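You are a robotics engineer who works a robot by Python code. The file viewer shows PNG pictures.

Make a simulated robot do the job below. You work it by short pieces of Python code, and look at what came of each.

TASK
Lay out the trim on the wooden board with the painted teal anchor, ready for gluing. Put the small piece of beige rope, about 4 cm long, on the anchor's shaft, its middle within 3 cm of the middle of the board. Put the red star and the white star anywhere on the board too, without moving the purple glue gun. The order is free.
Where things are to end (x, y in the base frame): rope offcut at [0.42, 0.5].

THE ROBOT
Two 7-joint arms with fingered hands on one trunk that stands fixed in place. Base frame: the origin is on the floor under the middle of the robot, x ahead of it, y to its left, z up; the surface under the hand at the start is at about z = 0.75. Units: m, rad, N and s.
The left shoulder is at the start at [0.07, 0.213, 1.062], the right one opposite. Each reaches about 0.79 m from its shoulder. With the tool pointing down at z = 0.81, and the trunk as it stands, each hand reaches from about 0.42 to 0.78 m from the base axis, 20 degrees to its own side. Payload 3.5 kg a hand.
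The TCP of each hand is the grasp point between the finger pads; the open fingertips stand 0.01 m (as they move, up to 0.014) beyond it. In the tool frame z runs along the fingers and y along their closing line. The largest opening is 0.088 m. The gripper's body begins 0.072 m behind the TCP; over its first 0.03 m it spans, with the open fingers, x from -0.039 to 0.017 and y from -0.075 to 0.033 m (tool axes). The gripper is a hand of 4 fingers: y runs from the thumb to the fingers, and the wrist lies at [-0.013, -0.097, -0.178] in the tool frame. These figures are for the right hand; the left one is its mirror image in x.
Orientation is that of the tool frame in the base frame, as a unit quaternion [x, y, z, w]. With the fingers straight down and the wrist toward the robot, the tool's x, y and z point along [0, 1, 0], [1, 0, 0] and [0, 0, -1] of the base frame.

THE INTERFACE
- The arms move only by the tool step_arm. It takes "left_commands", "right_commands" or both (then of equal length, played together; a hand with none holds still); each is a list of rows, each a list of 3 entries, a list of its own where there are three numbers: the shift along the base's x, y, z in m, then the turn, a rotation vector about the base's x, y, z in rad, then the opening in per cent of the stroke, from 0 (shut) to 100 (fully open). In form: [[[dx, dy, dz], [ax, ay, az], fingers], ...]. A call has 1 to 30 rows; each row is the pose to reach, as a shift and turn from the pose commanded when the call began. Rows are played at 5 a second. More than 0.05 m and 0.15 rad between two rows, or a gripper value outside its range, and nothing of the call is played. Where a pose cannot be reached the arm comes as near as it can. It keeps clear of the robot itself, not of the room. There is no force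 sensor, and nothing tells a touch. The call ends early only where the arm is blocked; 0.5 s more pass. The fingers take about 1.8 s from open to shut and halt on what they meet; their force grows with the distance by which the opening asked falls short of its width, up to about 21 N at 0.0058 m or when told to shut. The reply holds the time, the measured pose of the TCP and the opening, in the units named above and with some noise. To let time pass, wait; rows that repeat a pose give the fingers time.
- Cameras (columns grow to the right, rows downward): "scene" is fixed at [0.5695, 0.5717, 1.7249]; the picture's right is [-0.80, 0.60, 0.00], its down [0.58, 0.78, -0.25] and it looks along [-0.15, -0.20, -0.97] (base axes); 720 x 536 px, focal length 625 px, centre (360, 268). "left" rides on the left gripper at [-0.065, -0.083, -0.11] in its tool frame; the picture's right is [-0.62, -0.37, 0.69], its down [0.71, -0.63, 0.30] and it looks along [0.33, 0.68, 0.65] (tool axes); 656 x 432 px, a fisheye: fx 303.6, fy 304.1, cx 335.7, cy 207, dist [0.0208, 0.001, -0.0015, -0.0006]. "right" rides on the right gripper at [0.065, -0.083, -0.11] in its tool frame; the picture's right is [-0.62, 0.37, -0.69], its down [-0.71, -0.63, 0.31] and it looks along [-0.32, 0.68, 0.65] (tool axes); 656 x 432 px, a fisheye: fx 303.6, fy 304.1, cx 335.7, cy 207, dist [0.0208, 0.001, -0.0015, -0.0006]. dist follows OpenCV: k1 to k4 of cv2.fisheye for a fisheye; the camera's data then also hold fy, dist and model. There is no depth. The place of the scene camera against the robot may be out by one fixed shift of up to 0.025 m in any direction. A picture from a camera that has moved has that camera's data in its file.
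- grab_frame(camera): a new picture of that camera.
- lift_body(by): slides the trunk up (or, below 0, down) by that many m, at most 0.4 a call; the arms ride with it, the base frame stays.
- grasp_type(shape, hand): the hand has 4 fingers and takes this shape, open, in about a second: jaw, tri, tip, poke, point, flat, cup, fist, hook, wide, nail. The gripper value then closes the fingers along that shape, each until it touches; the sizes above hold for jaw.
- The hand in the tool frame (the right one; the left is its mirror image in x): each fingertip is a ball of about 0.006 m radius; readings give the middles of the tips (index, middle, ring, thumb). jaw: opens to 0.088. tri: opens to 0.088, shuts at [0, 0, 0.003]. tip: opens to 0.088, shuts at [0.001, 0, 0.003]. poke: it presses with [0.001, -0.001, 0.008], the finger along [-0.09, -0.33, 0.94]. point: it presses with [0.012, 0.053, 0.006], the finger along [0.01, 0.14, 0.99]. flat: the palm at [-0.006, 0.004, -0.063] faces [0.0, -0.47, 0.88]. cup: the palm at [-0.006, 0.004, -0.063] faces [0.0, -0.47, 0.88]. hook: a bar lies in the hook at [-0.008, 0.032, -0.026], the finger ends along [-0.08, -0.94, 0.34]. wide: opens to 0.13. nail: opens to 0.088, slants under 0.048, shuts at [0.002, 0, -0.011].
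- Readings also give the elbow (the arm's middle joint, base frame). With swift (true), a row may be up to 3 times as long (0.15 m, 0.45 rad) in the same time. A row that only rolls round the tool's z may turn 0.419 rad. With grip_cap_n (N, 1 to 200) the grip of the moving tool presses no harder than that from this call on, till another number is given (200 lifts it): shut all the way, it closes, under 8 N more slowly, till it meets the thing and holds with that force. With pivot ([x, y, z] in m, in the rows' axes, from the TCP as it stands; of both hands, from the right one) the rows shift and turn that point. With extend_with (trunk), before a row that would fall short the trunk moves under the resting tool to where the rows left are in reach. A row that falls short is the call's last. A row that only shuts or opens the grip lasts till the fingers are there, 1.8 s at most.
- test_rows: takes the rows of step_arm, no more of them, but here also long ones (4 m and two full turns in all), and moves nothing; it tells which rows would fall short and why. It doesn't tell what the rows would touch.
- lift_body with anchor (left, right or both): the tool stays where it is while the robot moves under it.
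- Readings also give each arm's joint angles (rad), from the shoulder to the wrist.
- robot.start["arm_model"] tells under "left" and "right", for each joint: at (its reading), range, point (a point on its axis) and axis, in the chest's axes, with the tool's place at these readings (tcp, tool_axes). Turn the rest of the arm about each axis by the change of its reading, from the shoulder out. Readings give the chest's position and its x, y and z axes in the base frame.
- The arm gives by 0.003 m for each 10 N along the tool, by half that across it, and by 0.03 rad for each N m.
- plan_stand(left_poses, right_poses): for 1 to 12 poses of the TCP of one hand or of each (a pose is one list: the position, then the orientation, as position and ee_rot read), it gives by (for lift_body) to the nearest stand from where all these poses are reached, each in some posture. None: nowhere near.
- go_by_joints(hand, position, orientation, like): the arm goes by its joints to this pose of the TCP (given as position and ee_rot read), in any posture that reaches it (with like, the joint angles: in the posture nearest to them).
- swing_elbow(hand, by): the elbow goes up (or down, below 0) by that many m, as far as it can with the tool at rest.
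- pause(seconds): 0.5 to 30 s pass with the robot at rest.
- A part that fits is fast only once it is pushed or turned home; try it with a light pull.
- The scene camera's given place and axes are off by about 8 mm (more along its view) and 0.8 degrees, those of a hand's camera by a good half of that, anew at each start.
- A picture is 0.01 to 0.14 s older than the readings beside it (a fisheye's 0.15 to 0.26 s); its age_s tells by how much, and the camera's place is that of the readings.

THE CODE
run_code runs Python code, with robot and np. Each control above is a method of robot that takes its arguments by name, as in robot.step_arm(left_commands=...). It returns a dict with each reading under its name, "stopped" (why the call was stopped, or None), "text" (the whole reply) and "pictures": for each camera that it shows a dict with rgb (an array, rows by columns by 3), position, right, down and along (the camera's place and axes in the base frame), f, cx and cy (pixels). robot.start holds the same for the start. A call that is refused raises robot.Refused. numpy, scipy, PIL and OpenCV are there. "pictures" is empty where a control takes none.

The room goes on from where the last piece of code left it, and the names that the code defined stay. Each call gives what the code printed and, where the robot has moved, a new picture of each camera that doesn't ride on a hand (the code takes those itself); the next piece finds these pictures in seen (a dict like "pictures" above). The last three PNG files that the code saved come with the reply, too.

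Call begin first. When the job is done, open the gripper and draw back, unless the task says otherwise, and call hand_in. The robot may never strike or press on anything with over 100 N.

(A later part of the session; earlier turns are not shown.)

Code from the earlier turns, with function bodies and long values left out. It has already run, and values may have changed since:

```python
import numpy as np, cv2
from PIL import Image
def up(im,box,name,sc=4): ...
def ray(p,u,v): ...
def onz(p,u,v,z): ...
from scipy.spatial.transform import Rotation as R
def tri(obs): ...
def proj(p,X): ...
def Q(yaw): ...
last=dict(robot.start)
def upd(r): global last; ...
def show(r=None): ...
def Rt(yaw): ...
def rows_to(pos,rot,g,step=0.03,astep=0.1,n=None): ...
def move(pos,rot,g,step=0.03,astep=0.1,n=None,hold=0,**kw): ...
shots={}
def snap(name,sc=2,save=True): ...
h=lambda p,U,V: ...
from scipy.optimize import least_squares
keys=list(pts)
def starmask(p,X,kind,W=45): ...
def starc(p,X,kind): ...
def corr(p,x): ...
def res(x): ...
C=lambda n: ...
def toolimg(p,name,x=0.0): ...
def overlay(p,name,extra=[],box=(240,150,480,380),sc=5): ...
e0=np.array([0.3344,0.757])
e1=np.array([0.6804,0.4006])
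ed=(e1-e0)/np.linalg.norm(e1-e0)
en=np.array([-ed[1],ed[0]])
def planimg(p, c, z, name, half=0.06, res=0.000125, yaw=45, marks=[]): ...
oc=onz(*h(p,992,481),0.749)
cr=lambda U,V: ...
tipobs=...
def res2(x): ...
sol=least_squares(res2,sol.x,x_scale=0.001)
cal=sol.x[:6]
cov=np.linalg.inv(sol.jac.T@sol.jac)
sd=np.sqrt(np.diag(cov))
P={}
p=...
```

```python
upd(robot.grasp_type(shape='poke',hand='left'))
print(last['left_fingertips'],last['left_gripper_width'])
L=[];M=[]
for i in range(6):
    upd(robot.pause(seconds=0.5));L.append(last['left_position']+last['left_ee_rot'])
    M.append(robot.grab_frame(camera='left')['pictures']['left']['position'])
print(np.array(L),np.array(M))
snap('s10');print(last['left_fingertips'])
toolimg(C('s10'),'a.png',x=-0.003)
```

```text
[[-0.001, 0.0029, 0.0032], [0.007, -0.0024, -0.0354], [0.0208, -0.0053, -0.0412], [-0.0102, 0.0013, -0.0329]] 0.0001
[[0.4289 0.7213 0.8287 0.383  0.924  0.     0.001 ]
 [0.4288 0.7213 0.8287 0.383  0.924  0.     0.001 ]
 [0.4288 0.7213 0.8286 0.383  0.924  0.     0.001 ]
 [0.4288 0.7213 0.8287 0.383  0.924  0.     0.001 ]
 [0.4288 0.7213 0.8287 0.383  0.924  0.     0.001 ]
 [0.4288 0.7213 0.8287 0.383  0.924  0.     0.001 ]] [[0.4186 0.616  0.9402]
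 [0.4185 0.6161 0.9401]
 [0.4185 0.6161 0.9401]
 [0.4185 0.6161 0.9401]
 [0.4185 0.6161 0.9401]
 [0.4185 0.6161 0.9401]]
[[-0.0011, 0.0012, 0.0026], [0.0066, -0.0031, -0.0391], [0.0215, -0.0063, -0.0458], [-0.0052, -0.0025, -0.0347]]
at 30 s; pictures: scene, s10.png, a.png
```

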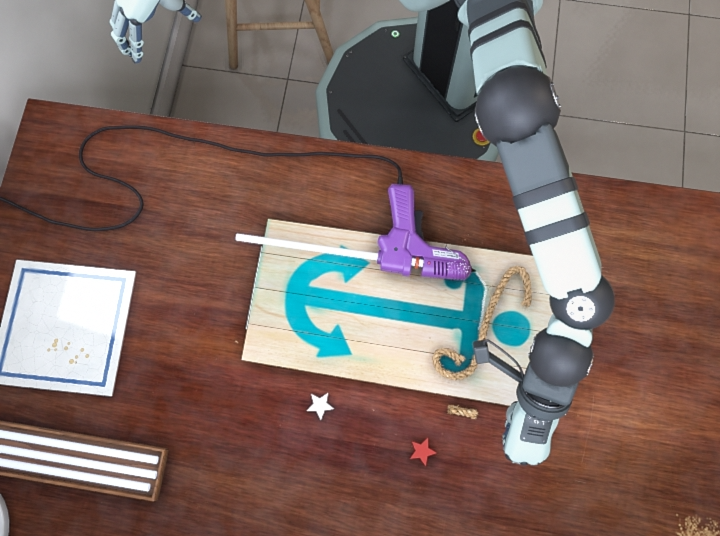

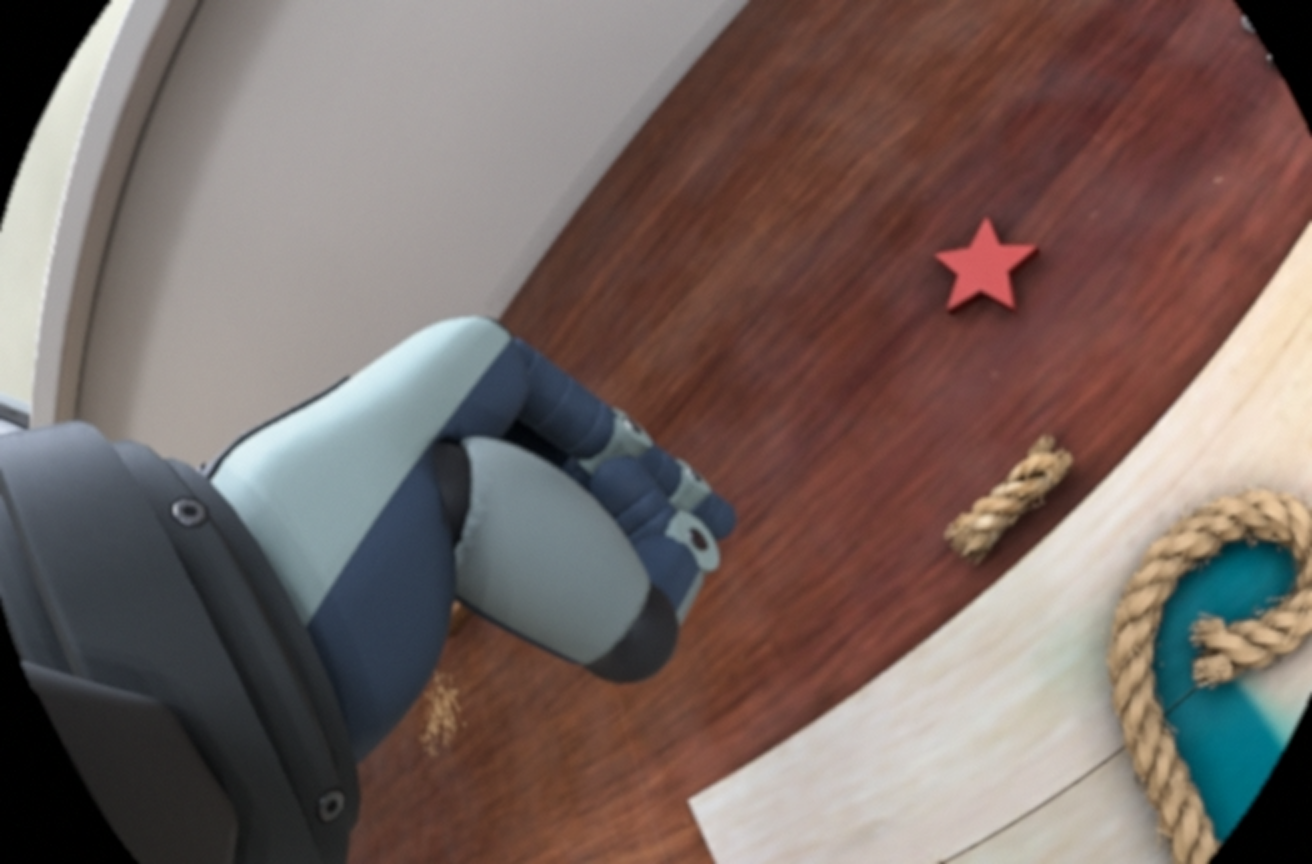

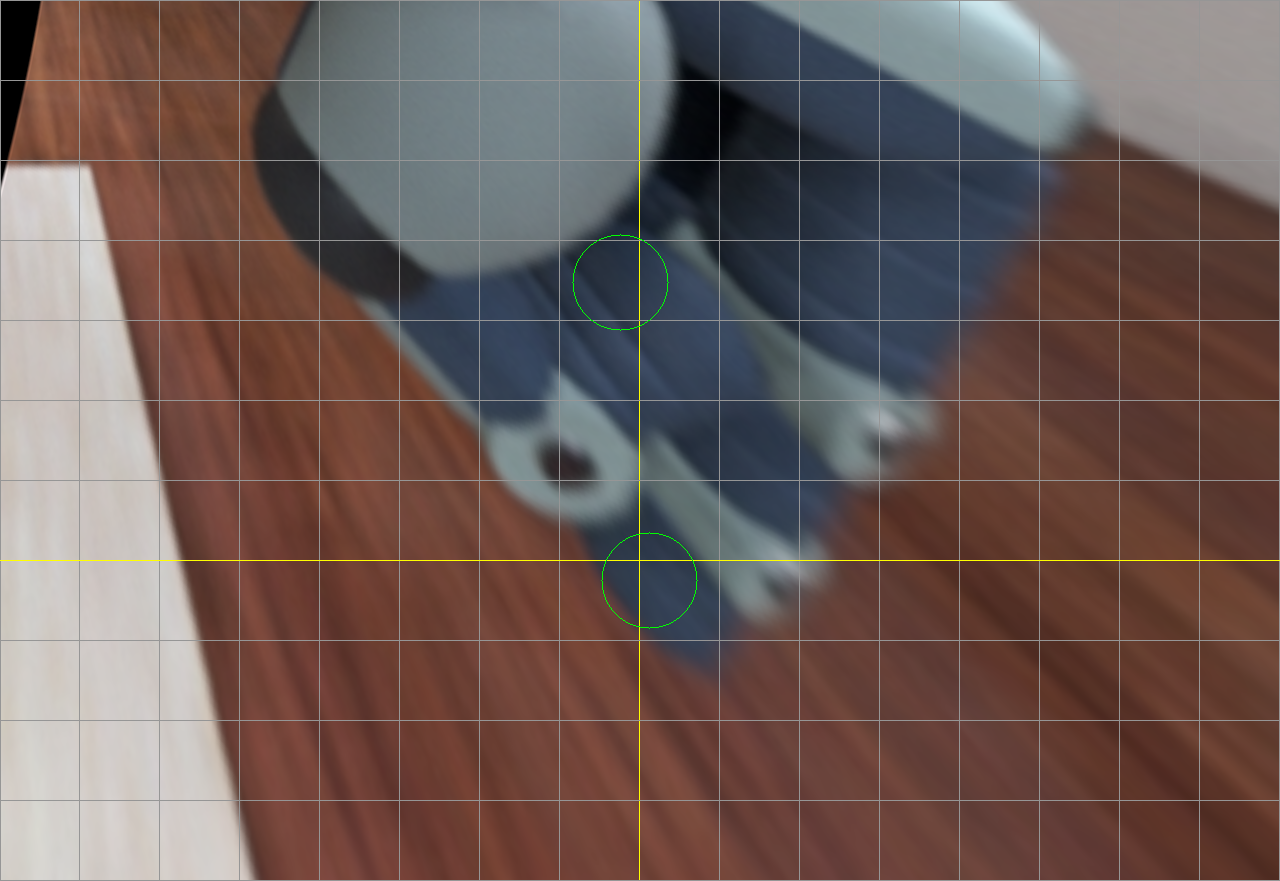

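```python
for n,p in shots.items(): print(n,R.from_quat(p['q']).inv().apply(p['position']-p['tcp']).round(4))
CAM=np.array([-0.065,-0.083,-0.11])
def fixtcp(p):
    p.setdefault('tcp_read',p['tcp']); p['tcp']=p['position']-R.from_quat(p['q']).apply(CAM)
for p in shots.values(): fixtcp(p)
tipobs.append(('s10',[-0.0011,0.0012,0.0026],(715/2-.25,516/2-.25)))
sol=least_squares(res2,sol.x,x_scale=0.001)
cal=sol.x[:6]
print(cal.round(4),np.sqrt(np.mean(sol.fun**2)),sol.fun[-10:].round(2))
for i,k in enumerate(keys): P[k]=sol.x[6+3*i:9+3*i];print(k,P[k].round(4))
_snap=snap
def snap(name,sc=2,save=True):
    p=_snap(name,sc,save);fixtcp(p);p['tips']=np.array(last['left_fingertips']);return C(name)
e0=P['c3'][:2];e1=P['c4'][:2];ed=(e1-e0)/np.linalg.norm(e1-e0);en=np.array([-ed[1],ed[0]])
ZT=P['speck'][2];ZB=P['arrow'][2]
oc=onz(*h(C('s8'),992,481),ZT+0.0065);print(oc,(oc[:2]-e0)@en,onz(*h(C('s10'),1010,499),ZT+0.0065))
planimg(C('s8'),oc,ZB,'a.png',half=0.04,res=0.0001,yaw=44.1)
```

```text
s1 [-0.0645 -0.0808 -0.1103]
s2 [-0.0646 -0.0817 -0.11  ]
s3 [-0.0672 -0.082  -0.1098]
s4 [-0.0662 -0.0828 -0.1102]
s5 [-0.0673 -0.0819 -0.1093]
s6 [-0.0655 -0.0825 -0.1088]
s0 [-0.0643 -0.0838 -0.1091]
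s7 [-0.0652 -0.0827 -0.1103]
s8 [-0.0653 -0.0827 -0.1104]
s9 [-0.0674 -0.0816 -0.1114]
s10 [-0.0674 -0.0816 -0.1113]
[ 0.0011 -0.0031 -0.0071 -0.0033 -0.0065  0.0005] 0.4810504305164646 [-0.71 -1.14 -1.77  1.51 -0.18 -0.35  2.4  -0.4  -0.21  0.39]
red [0.5382 0.674  0.7558]
white [0.624  0.5269 0.7559]
speck [0.5617 0.5811 0.7503]
arrow [0.5384 0.4946 0.7712]
dot [0.4261 0.5457 0.7717]
c3 [0.3343 0.7568 0.7723]
c4 [0.6802 0.4004 0.7732]
[0.4537541  0.66283481 0.75676397] 0.020243468577057833 [0.45385026 0.66222311 0.75676397]
at 30 s; pictures: a.png
```

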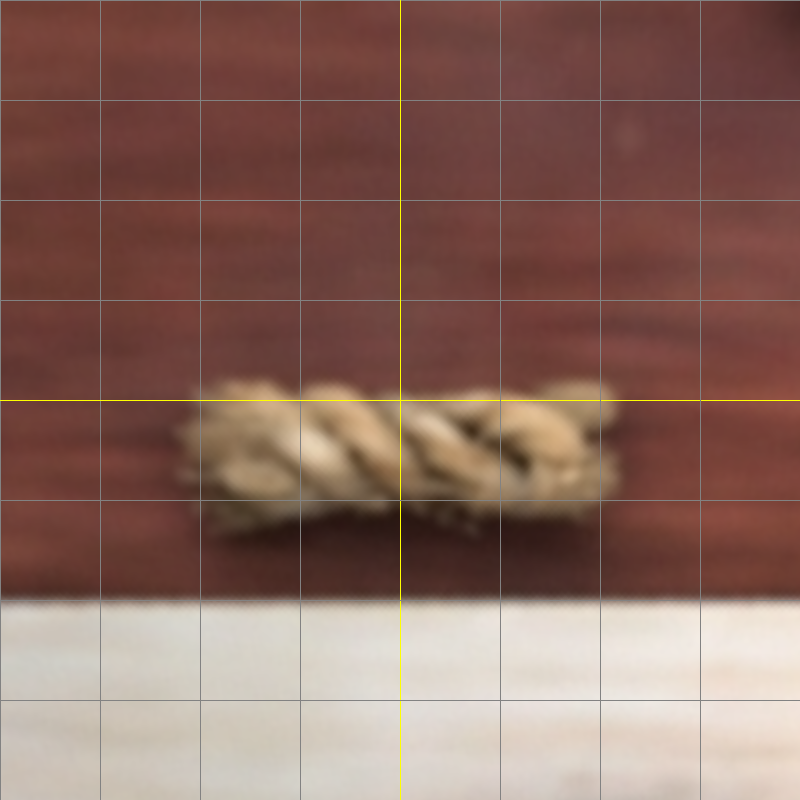

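```python
def cur():
    p=robot.grab_frame(camera='left')['pictures']['left']
    return p['position']-R.from_quat(last['left_ee_rot']).apply(CAM)
def rows_to(pos,rot,g,step=0.03,astep=0.1,n=None):
    p0=cur();r0=R.from_quat(last['left_ee_rot'])
    d=np.array(pos)-p0;a=(rot*r0.inv()).as_rotvec() if rot is not None else np.zeros(3)
    if n is None: n=max(1,int(np.ceil(max(np.linalg.norm(d)/step,np.linalg.norm(a)/astep))))
    return [[list(map(float,d*(i+1)/n)),list(map(float,a*(i+1)/n)),g] for i in range(n)]
def rel(d,g,step=0.004,hold=0,**kw):
    d=np.array(d,float);n=max(1,int(np.ceil(np.linalg.norm(d)/step-1e-6)))
    rows=[[list(map(float,d*(i+1)/n)),[0,0,0],g] for i in range(n)];rows+=[rows[-1]]*hold
    r=upd(robot.step_arm(left_commands=rows,**kw));show();print('  cam tcp',cur().round(4))
    if r['stopped'] or 'short' in r['text']: print(r['text'])
    return r
def tipsw(p): return p['tcp']+R.from_quat(p['q']).apply(p['tips'])
en3=np.r_[en,0];ed3=np.r_[ed,0]
tip=oc-0.0128*en3; tip[2]=0.79
move(tip-Rt(44).apply([-0.0011,0.0012,0.0026]),Rt(44),100,step=0.015,hold=2)
p=snap('s11');t=tipsw(p);print(last['left_fingertips'],t.round(4),(t[:,:2]-e0)@en,(t[0]-oc)@ed3)
planimg(p,oc,ZT+0.0065,'a.png',half=0.04,res=0.0001,yaw=44.1,marks=[t[0]])
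```

```text
t 32.3 pos [0.4415, 0.6543, 0.7924] rot [0.391, 0.92, -0.001, 0.001] w 0.0001 stopped None
[[-0.0011, 0.0012, 0.0026], [0.0066, -0.0031, -0.0391], [0.0215, -0.0063, -0.0458], [-0.0052, -0.0025, -0.0347]] [[0.4439 0.6543 0.7887]
 [0.4354 0.657  0.8304]
 [0.4228 0.6655 0.8371]
 [0.444  0.6489 0.8261]] [ 0.00725423  0.00302472 -0.00011791  0.00358026] -0.0007765265782244541
at 33 s; pictures: scene, s11.png, a.png
```

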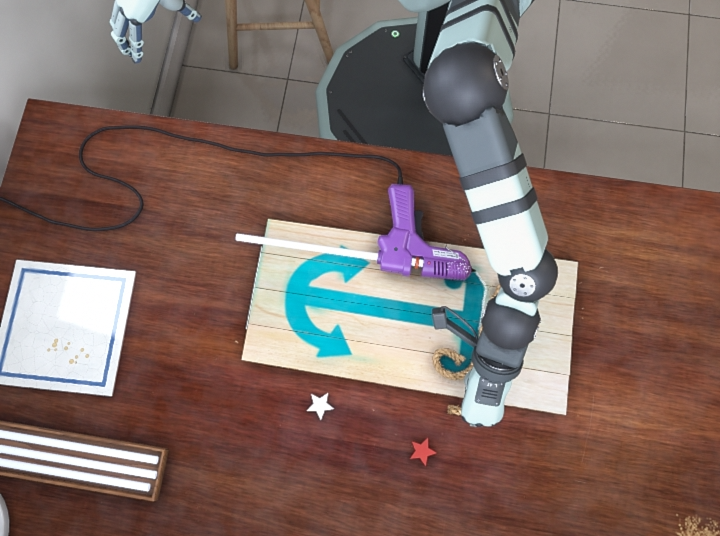

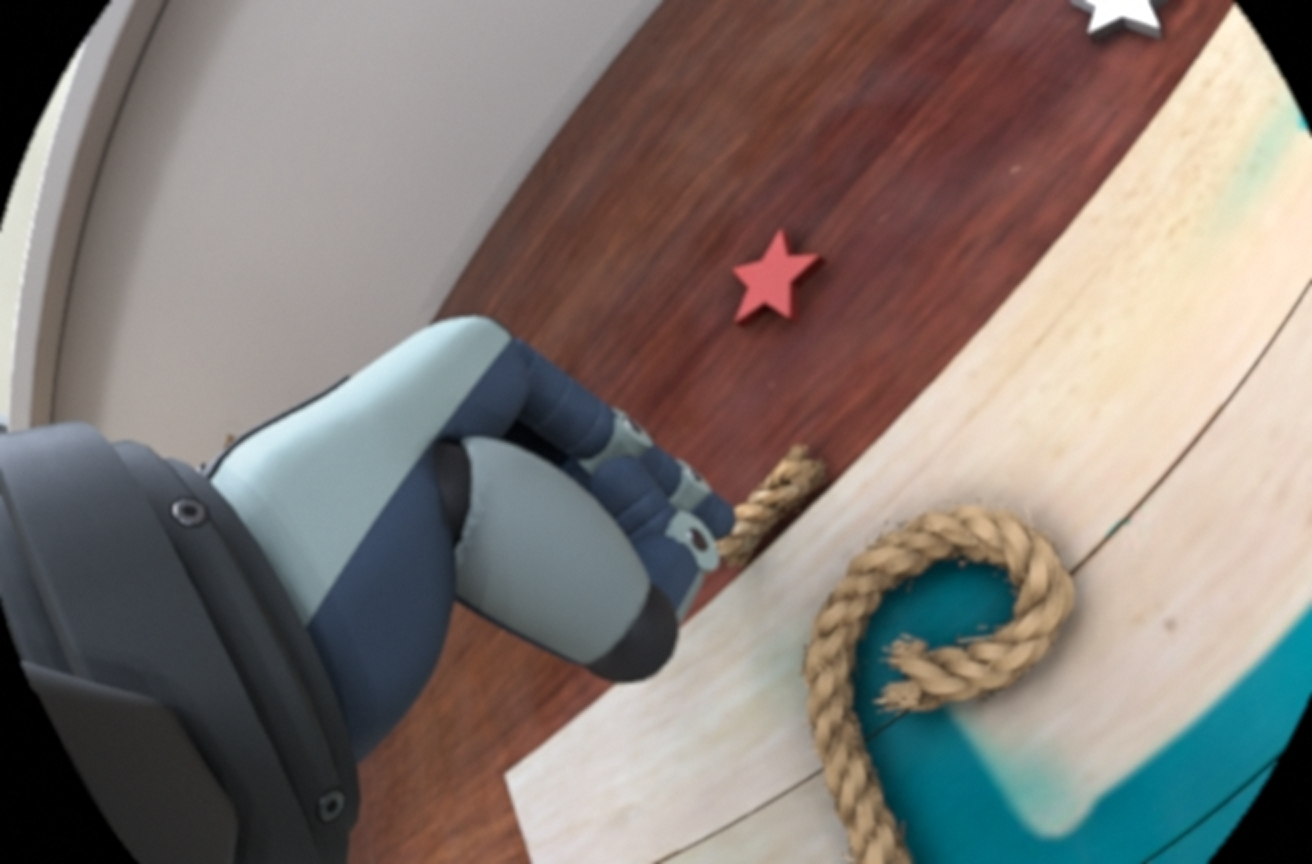

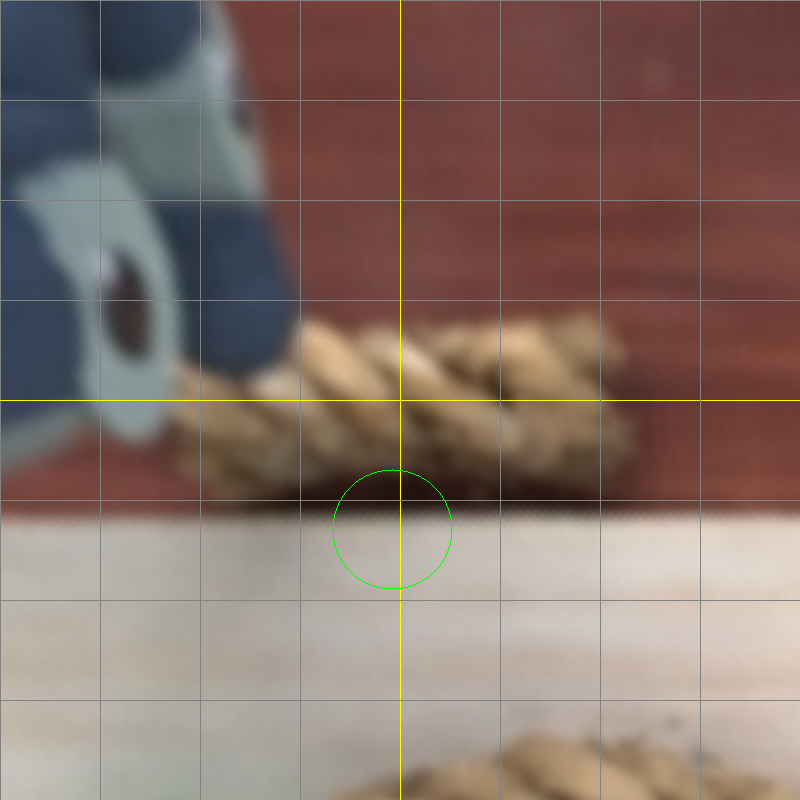

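```python
rel([0,0,-0.018],100,step=0.003,hold=1)
rel(np.array([0,0,-0.0115])+0.0005*en3,100,step=0.002,hold=1)
p=snap('s12');t=tipsw(p);print(last['left_fingertips'],t.round(4),(t[:,:2]-e0)@en,(t[0]-oc)@ed3)
```

```text
t 34.2 pos [0.4417, 0.6538, 0.7747] rot [0.392, 0.92, -0.001, 0.001] w 0.0001 stopped None
  cam tcp [0.4432 0.6531 0.7741]
t 35.7 pos [0.4423, 0.6538, 0.763] rot [0.39, 0.921, -0.001, 0.001] w 0.0001 stopped None
  cam tcp [0.4428 0.6547 0.7631]
[[-0.0011, 0.0012, 0.0026], [0.0066, -0.0031, -0.0391], [0.0215, -0.0063, -0.0458], [-0.0052, -0.0025, -0.0347]] [[0.4443 0.6546 0.7606]
 [0.4358 0.6572 0.8023]
 [0.4232 0.6657 0.809 ]
 [0.4445 0.6492 0.798 ]] [0.00772918 0.00347928 0.00029754 0.00406579] -0.0006536987420763895
at 36 s; pictures: scene, s12.png
```

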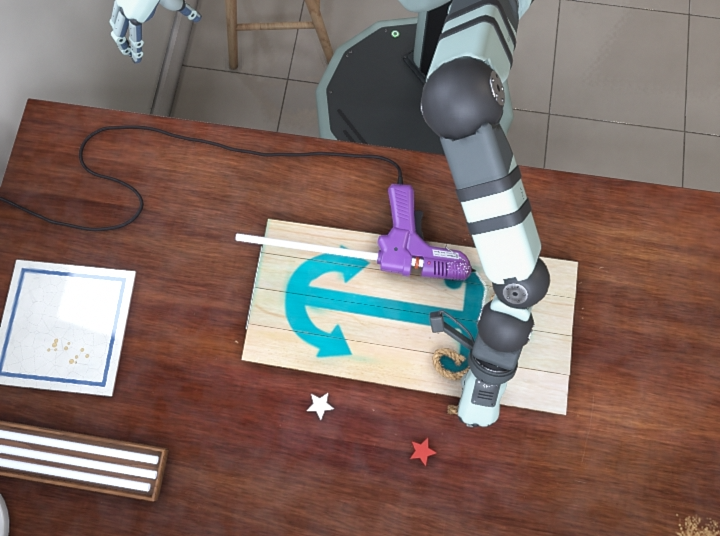

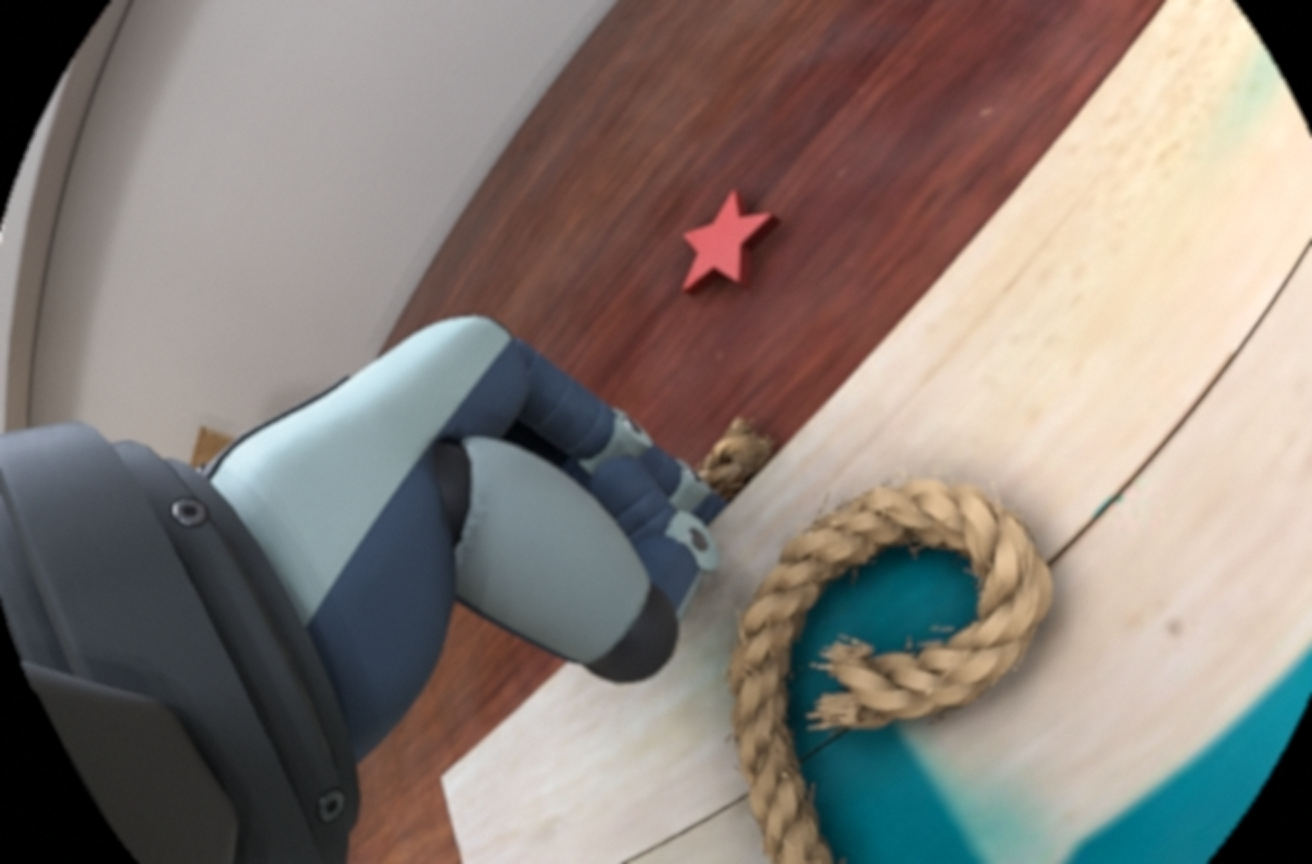

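```python
rel([0,0,-0.0025],100,step=0.002)
rel(0.015*en3,100,step=0.0015,hold=1)
p=snap('s13');t=tipsw(p);print(last['left_fingertips'],t[0].round(4),(t[0,:2]-e0)@en,(t[0]-oc)@ed3)
```

```text
t 37.2 pos [0.4419, 0.6538, 0.7603] rot [0.39, 0.921, -0.001, 0.001] w 0.0001 stopped None
  cam tcp [0.4422 0.6538 0.7596]
t 39.7 pos [0.453, 0.6653, 0.7608] rot [0.39, 0.921, -0.001, 0.001] w 0.0001 stopped None
  cam tcp [0.4534 0.665  0.7606]
[[-0.0011, 0.0012, 0.0026], [0.0066, -0.0031, -0.0391], [0.0215, -0.0063, -0.0458], [-0.0052, -0.0025, -0.0347]] [0.4549 0.6651 0.7579] 0.022648519715767364 -0.0008063782992906933
at 40 s; pictures: scene, s13.png
```

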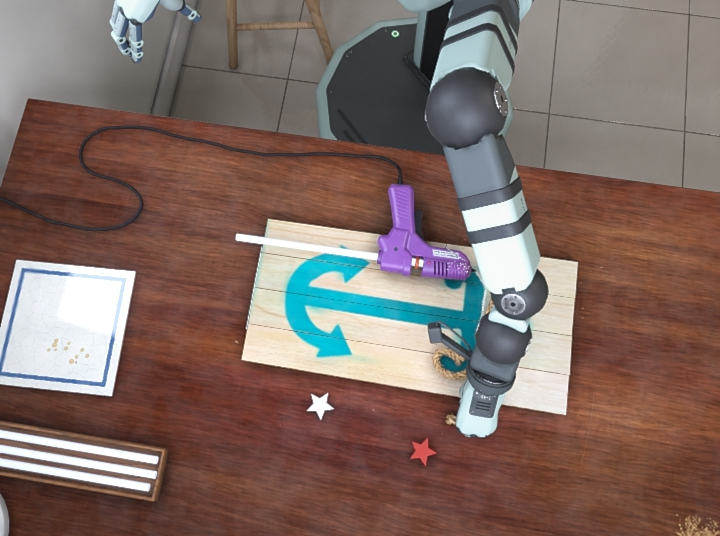

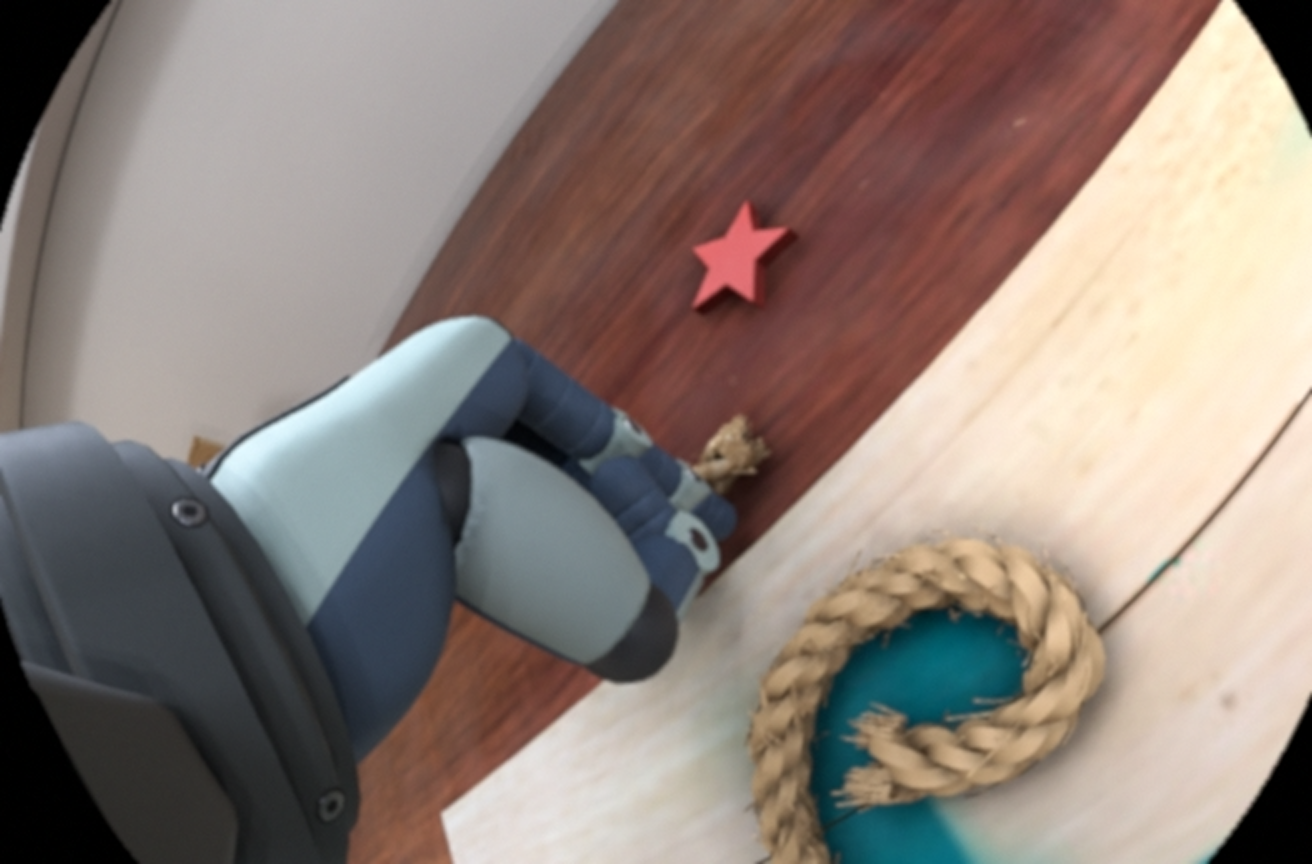

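```python
rel(0.019*en3,100,step=0.0015,hold=1)
rel(-0.008*en3,100,step=0.003)
rel([0,0,0.05],100,step=0.01)
move(cur()-0.015*ed3,Rt(44),100)
upd(robot.grasp_type(shape='tip',hand='left'))
rel([0,0,0],30,hold=3)
p=snap('s14');t=tipsw(p);print(last['left_fingertips'])
oc2=oc+0.034*en3
planimg(p,oc2,ZT+0.0065,'a.png',half=0.04,res=0.0001,yaw=44.1)
```

```text
t 43.4 pos [0.466, 0.6786, 0.7595] rot [0.39, 0.921, -0.001, 0.001] w 0.0001 stopped None
  cam tcp [0.467  0.6781 0.7591]
t 44.4 pos [0.4605, 0.6717, 0.7597] rot [0.39, 0.921, 0.0, 0.001] w 0.0001 stopped None
  cam tcp [0.4627 0.6715 0.7604]
t 45.8 pos [0.4594, 0.6714, 0.8102] rot [0.39, 0.921, 0.0, 0.001] w 0.0001 stopped None
  cam tcp [0.4617 0.6712 0.8099]
t 46.6 pos [0.4513, 0.6823, 0.8105] rot [0.39, 0.921, -0.001, 0.001] w 0.0001 stopped None
t 49.5 pos [0.4512, 0.6825, 0.8104] rot [0.39, 0.921, -0.001, 0.001] w 0.0239 stopped None
  cam tcp [0.4509 0.6829 0.8088]
[[0.0005, 0.0187, 0.0032], [0.0066, -0.0031, -0.0391], [0.0215, -0.0063, -0.0458], [0.0002, -0.0188, 0.0031]]
at 50 s; pictures: scene, s14.png, a.png
```

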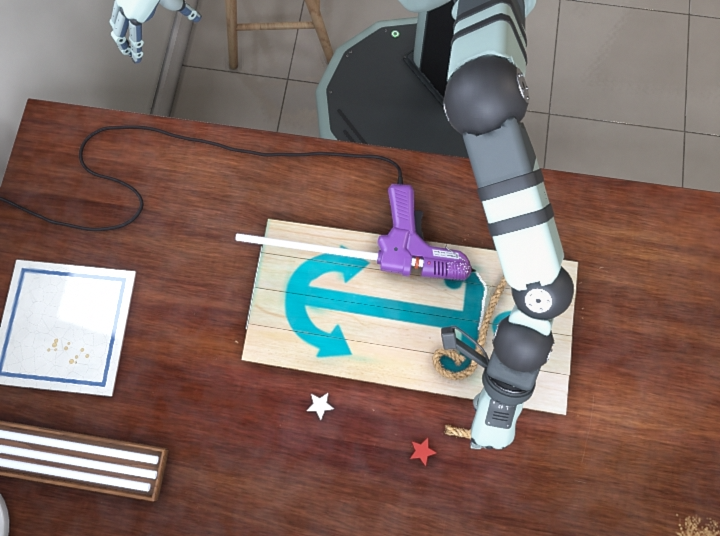

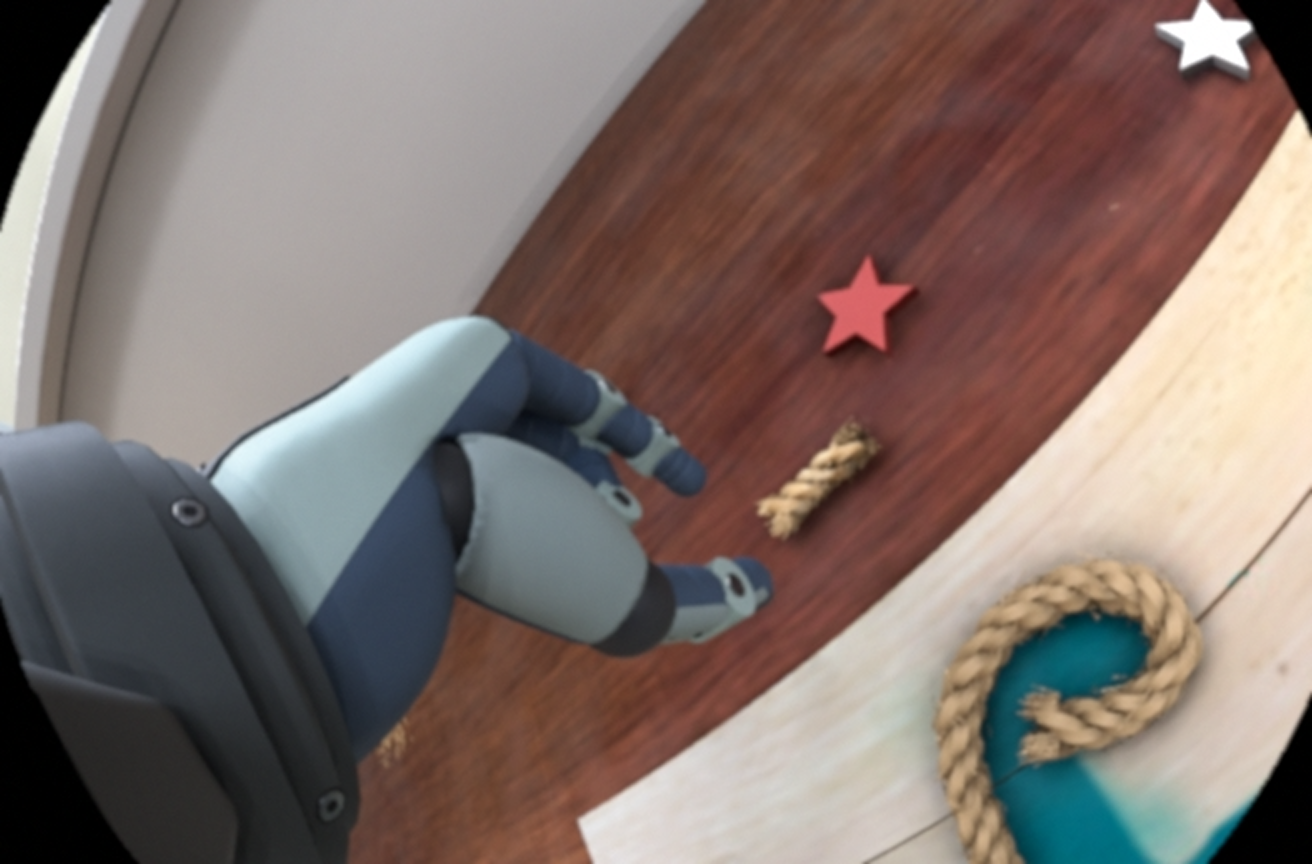

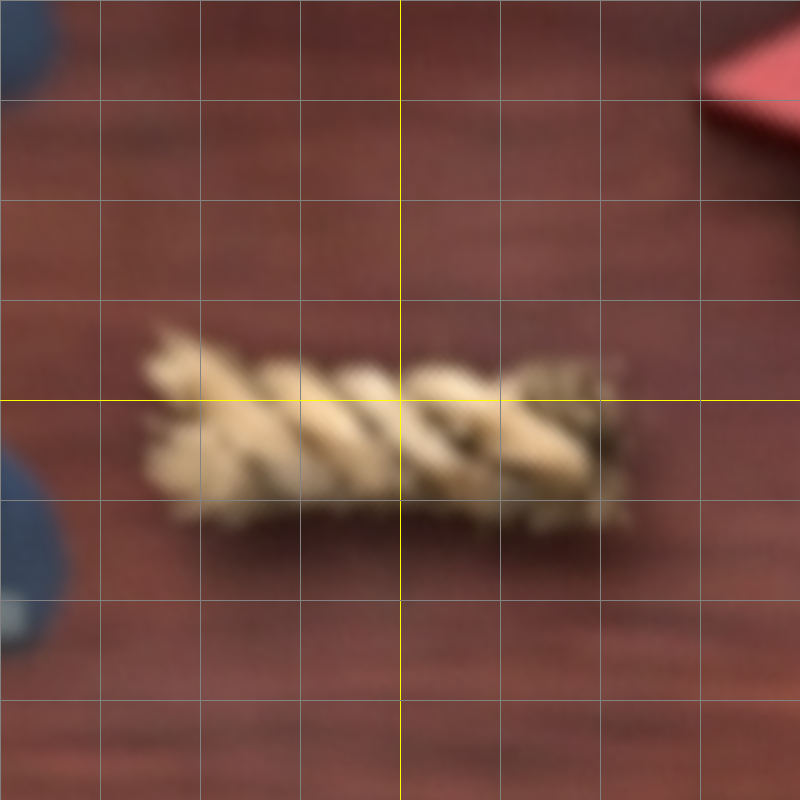

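```python
oc3=oc2-0.0035*en3-0.0012*ed3;print(oc3)
move([oc3[0],oc3[1],0.782],Rt(43),30,step=0.01,hold=2)
p=snap('s15',save=False);t=tipsw(p)
planimg(p,oc3,ZT+0.0065,'a.png',half=0.04,res=0.0001,yaw=44.1,marks=[t[0],t[3]])
print(p['tcp'])
```

```text
[0.47480561 0.68493739 0.75676397]
t 51.3 pos [0.4733, 0.6851, 0.7839] rot [0.399, 0.917, 0.002, -0.004] w 0.0239 stopped None
[0.47369583 0.68568791 0.78332442]
at 52 s; pictures: scene, a.png
```

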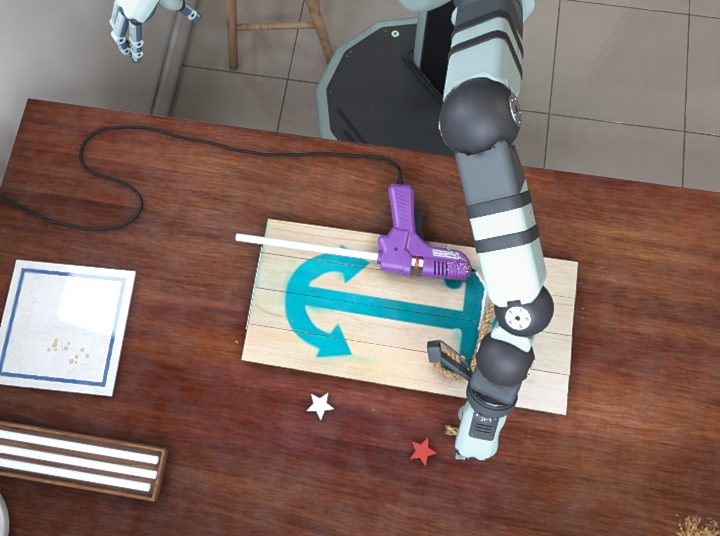

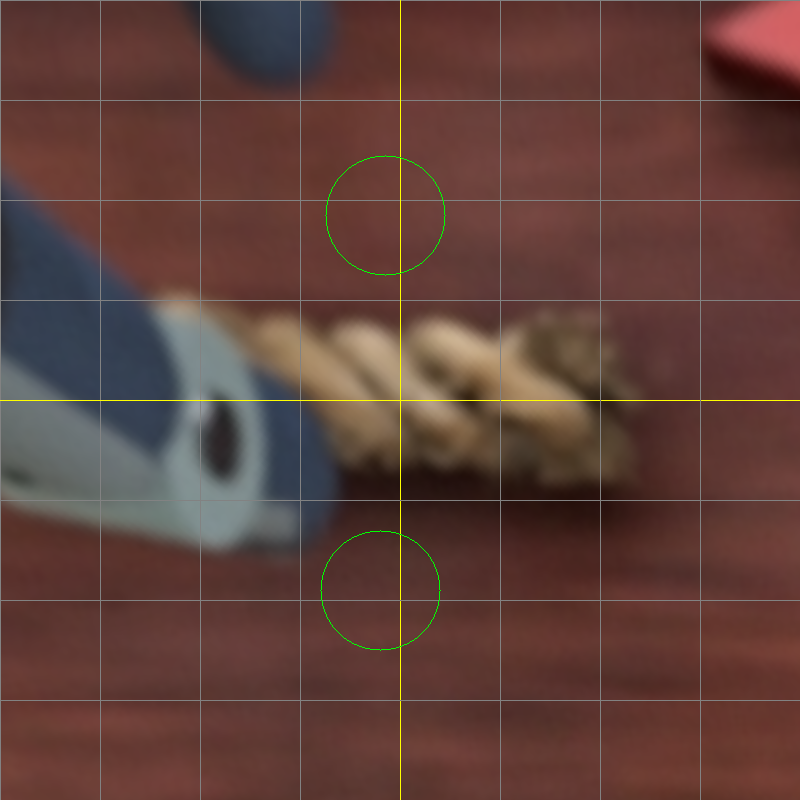

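```python
c=cur();d=np.array([oc3[0],oc3[1],0.7598])+0.0003*en3-c
rel(d,30,step=0.003,hold=2)
p=snap('s16',save=False);print(last['left_fingertips'],tipsw(p)[[0,3]]);overlay(p,'a.png')
upd(robot.step_arm(left_commands=[[[0,0,0],[0,0,0],0]]*4,grip_cap_n=5));show()
p=snap('s17',save=False);print(last['left_fingertips'],last['left_gripper_width']);overlay(p,'b.png')
```

```text
t 53.9 pos [0.4744, 0.6835, 0.76] rot [0.399, 0.917, 0.002, -0.004] w 0.0242 stopped None
  cam tcp [0.4753 0.6851 0.7601]
[[0.0005, 0.0187, 0.0032], [0.0066, -0.0031, -0.0391], [0.0215, -0.0063, -0.0458], [0.0005, -0.0201, 0.0019]] [[0.48851948 0.69822208 0.75683791]
 [0.46013692 0.67176612 0.75811939]]
t 55.7 pos [0.4744, 0.6861, 0.762] rot [0.399, 0.917, 0.003, -0.004] w 0.0017 stopped None
[[-0.0009, 0.0078, 0.0038], [0.0065, -0.0031, -0.0436], [0.0217, -0.0058, -0.0503], [-0.0001, -0.0102, 0.0017]] 0.0043
at 56 s; pictures: scene, a.png, b.png
```

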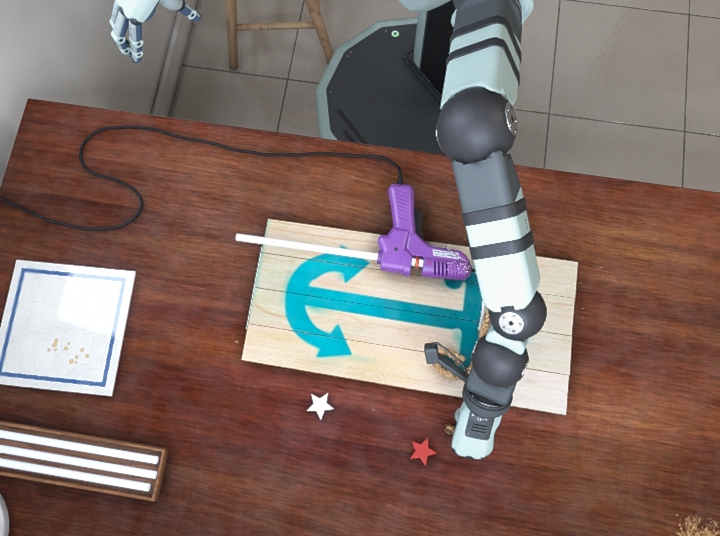

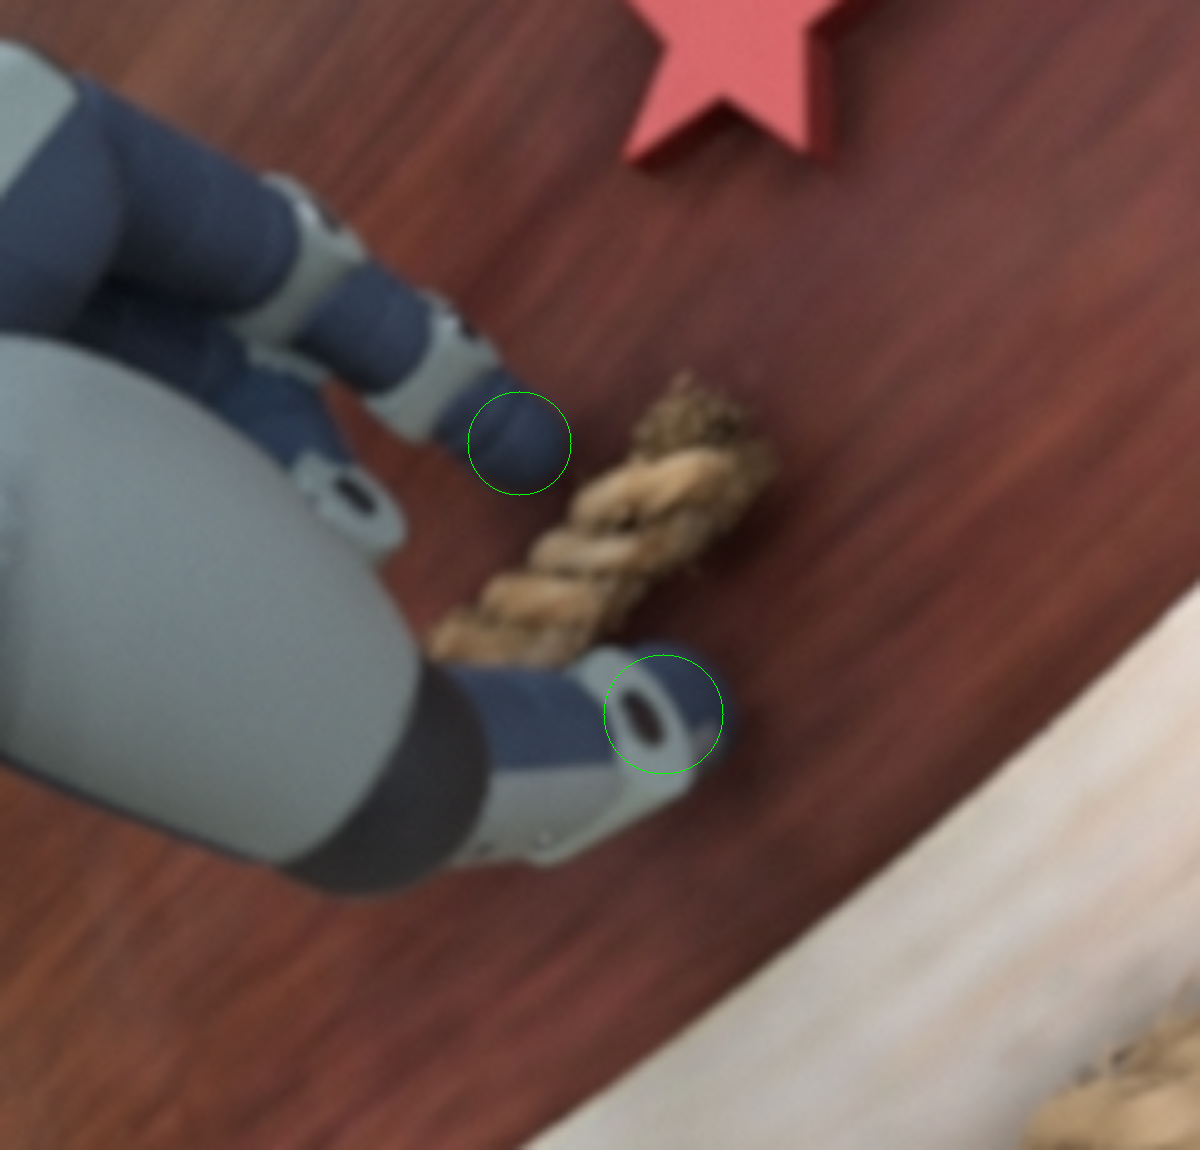

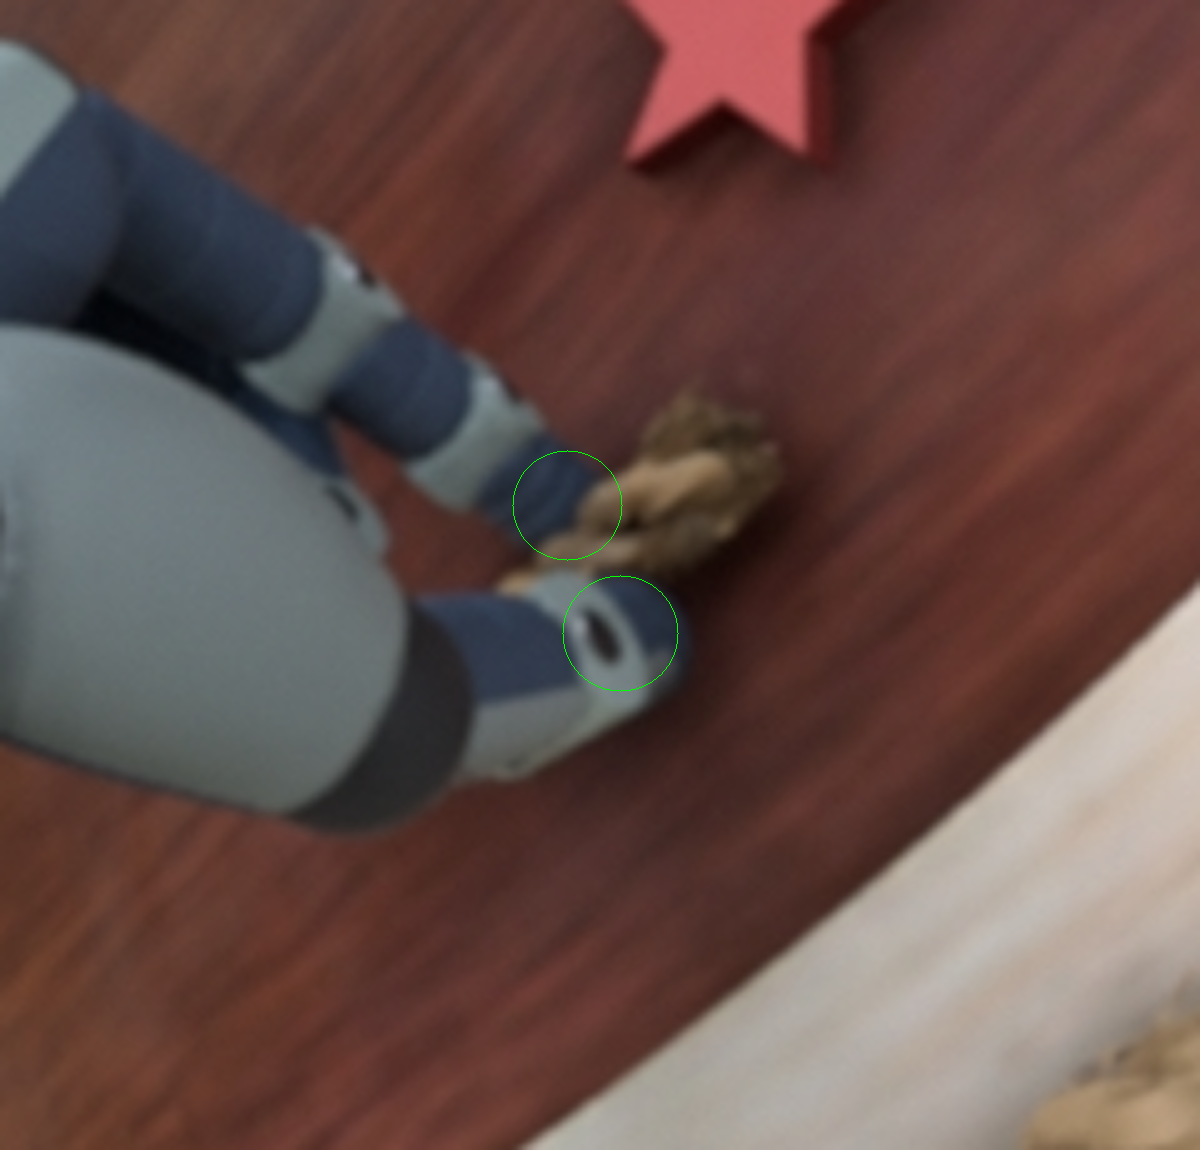

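```python
rel([0,0,0.02],0,step=0.004,hold=1)
p=snap('s18',save=False);print(last['left_fingertips'],last['left_gripper_width']);overlay(p,'b.png')
```

```text
t 57.6 pos [0.4751, 0.6843, 0.7817] rot [0.399, 0.917, 0.002, -0.004] w 0.0043 stopped None
  cam tcp [0.475  0.6852 0.7802]
[[-0.0009, 0.0078, 0.0038], [0.0077, -0.0029, -0.049], [0.0212, -0.0051, -0.0533], [-0.0002, -0.0093, 0.0027]] 0.0043
at 58 s; pictures: scene, b.png
```

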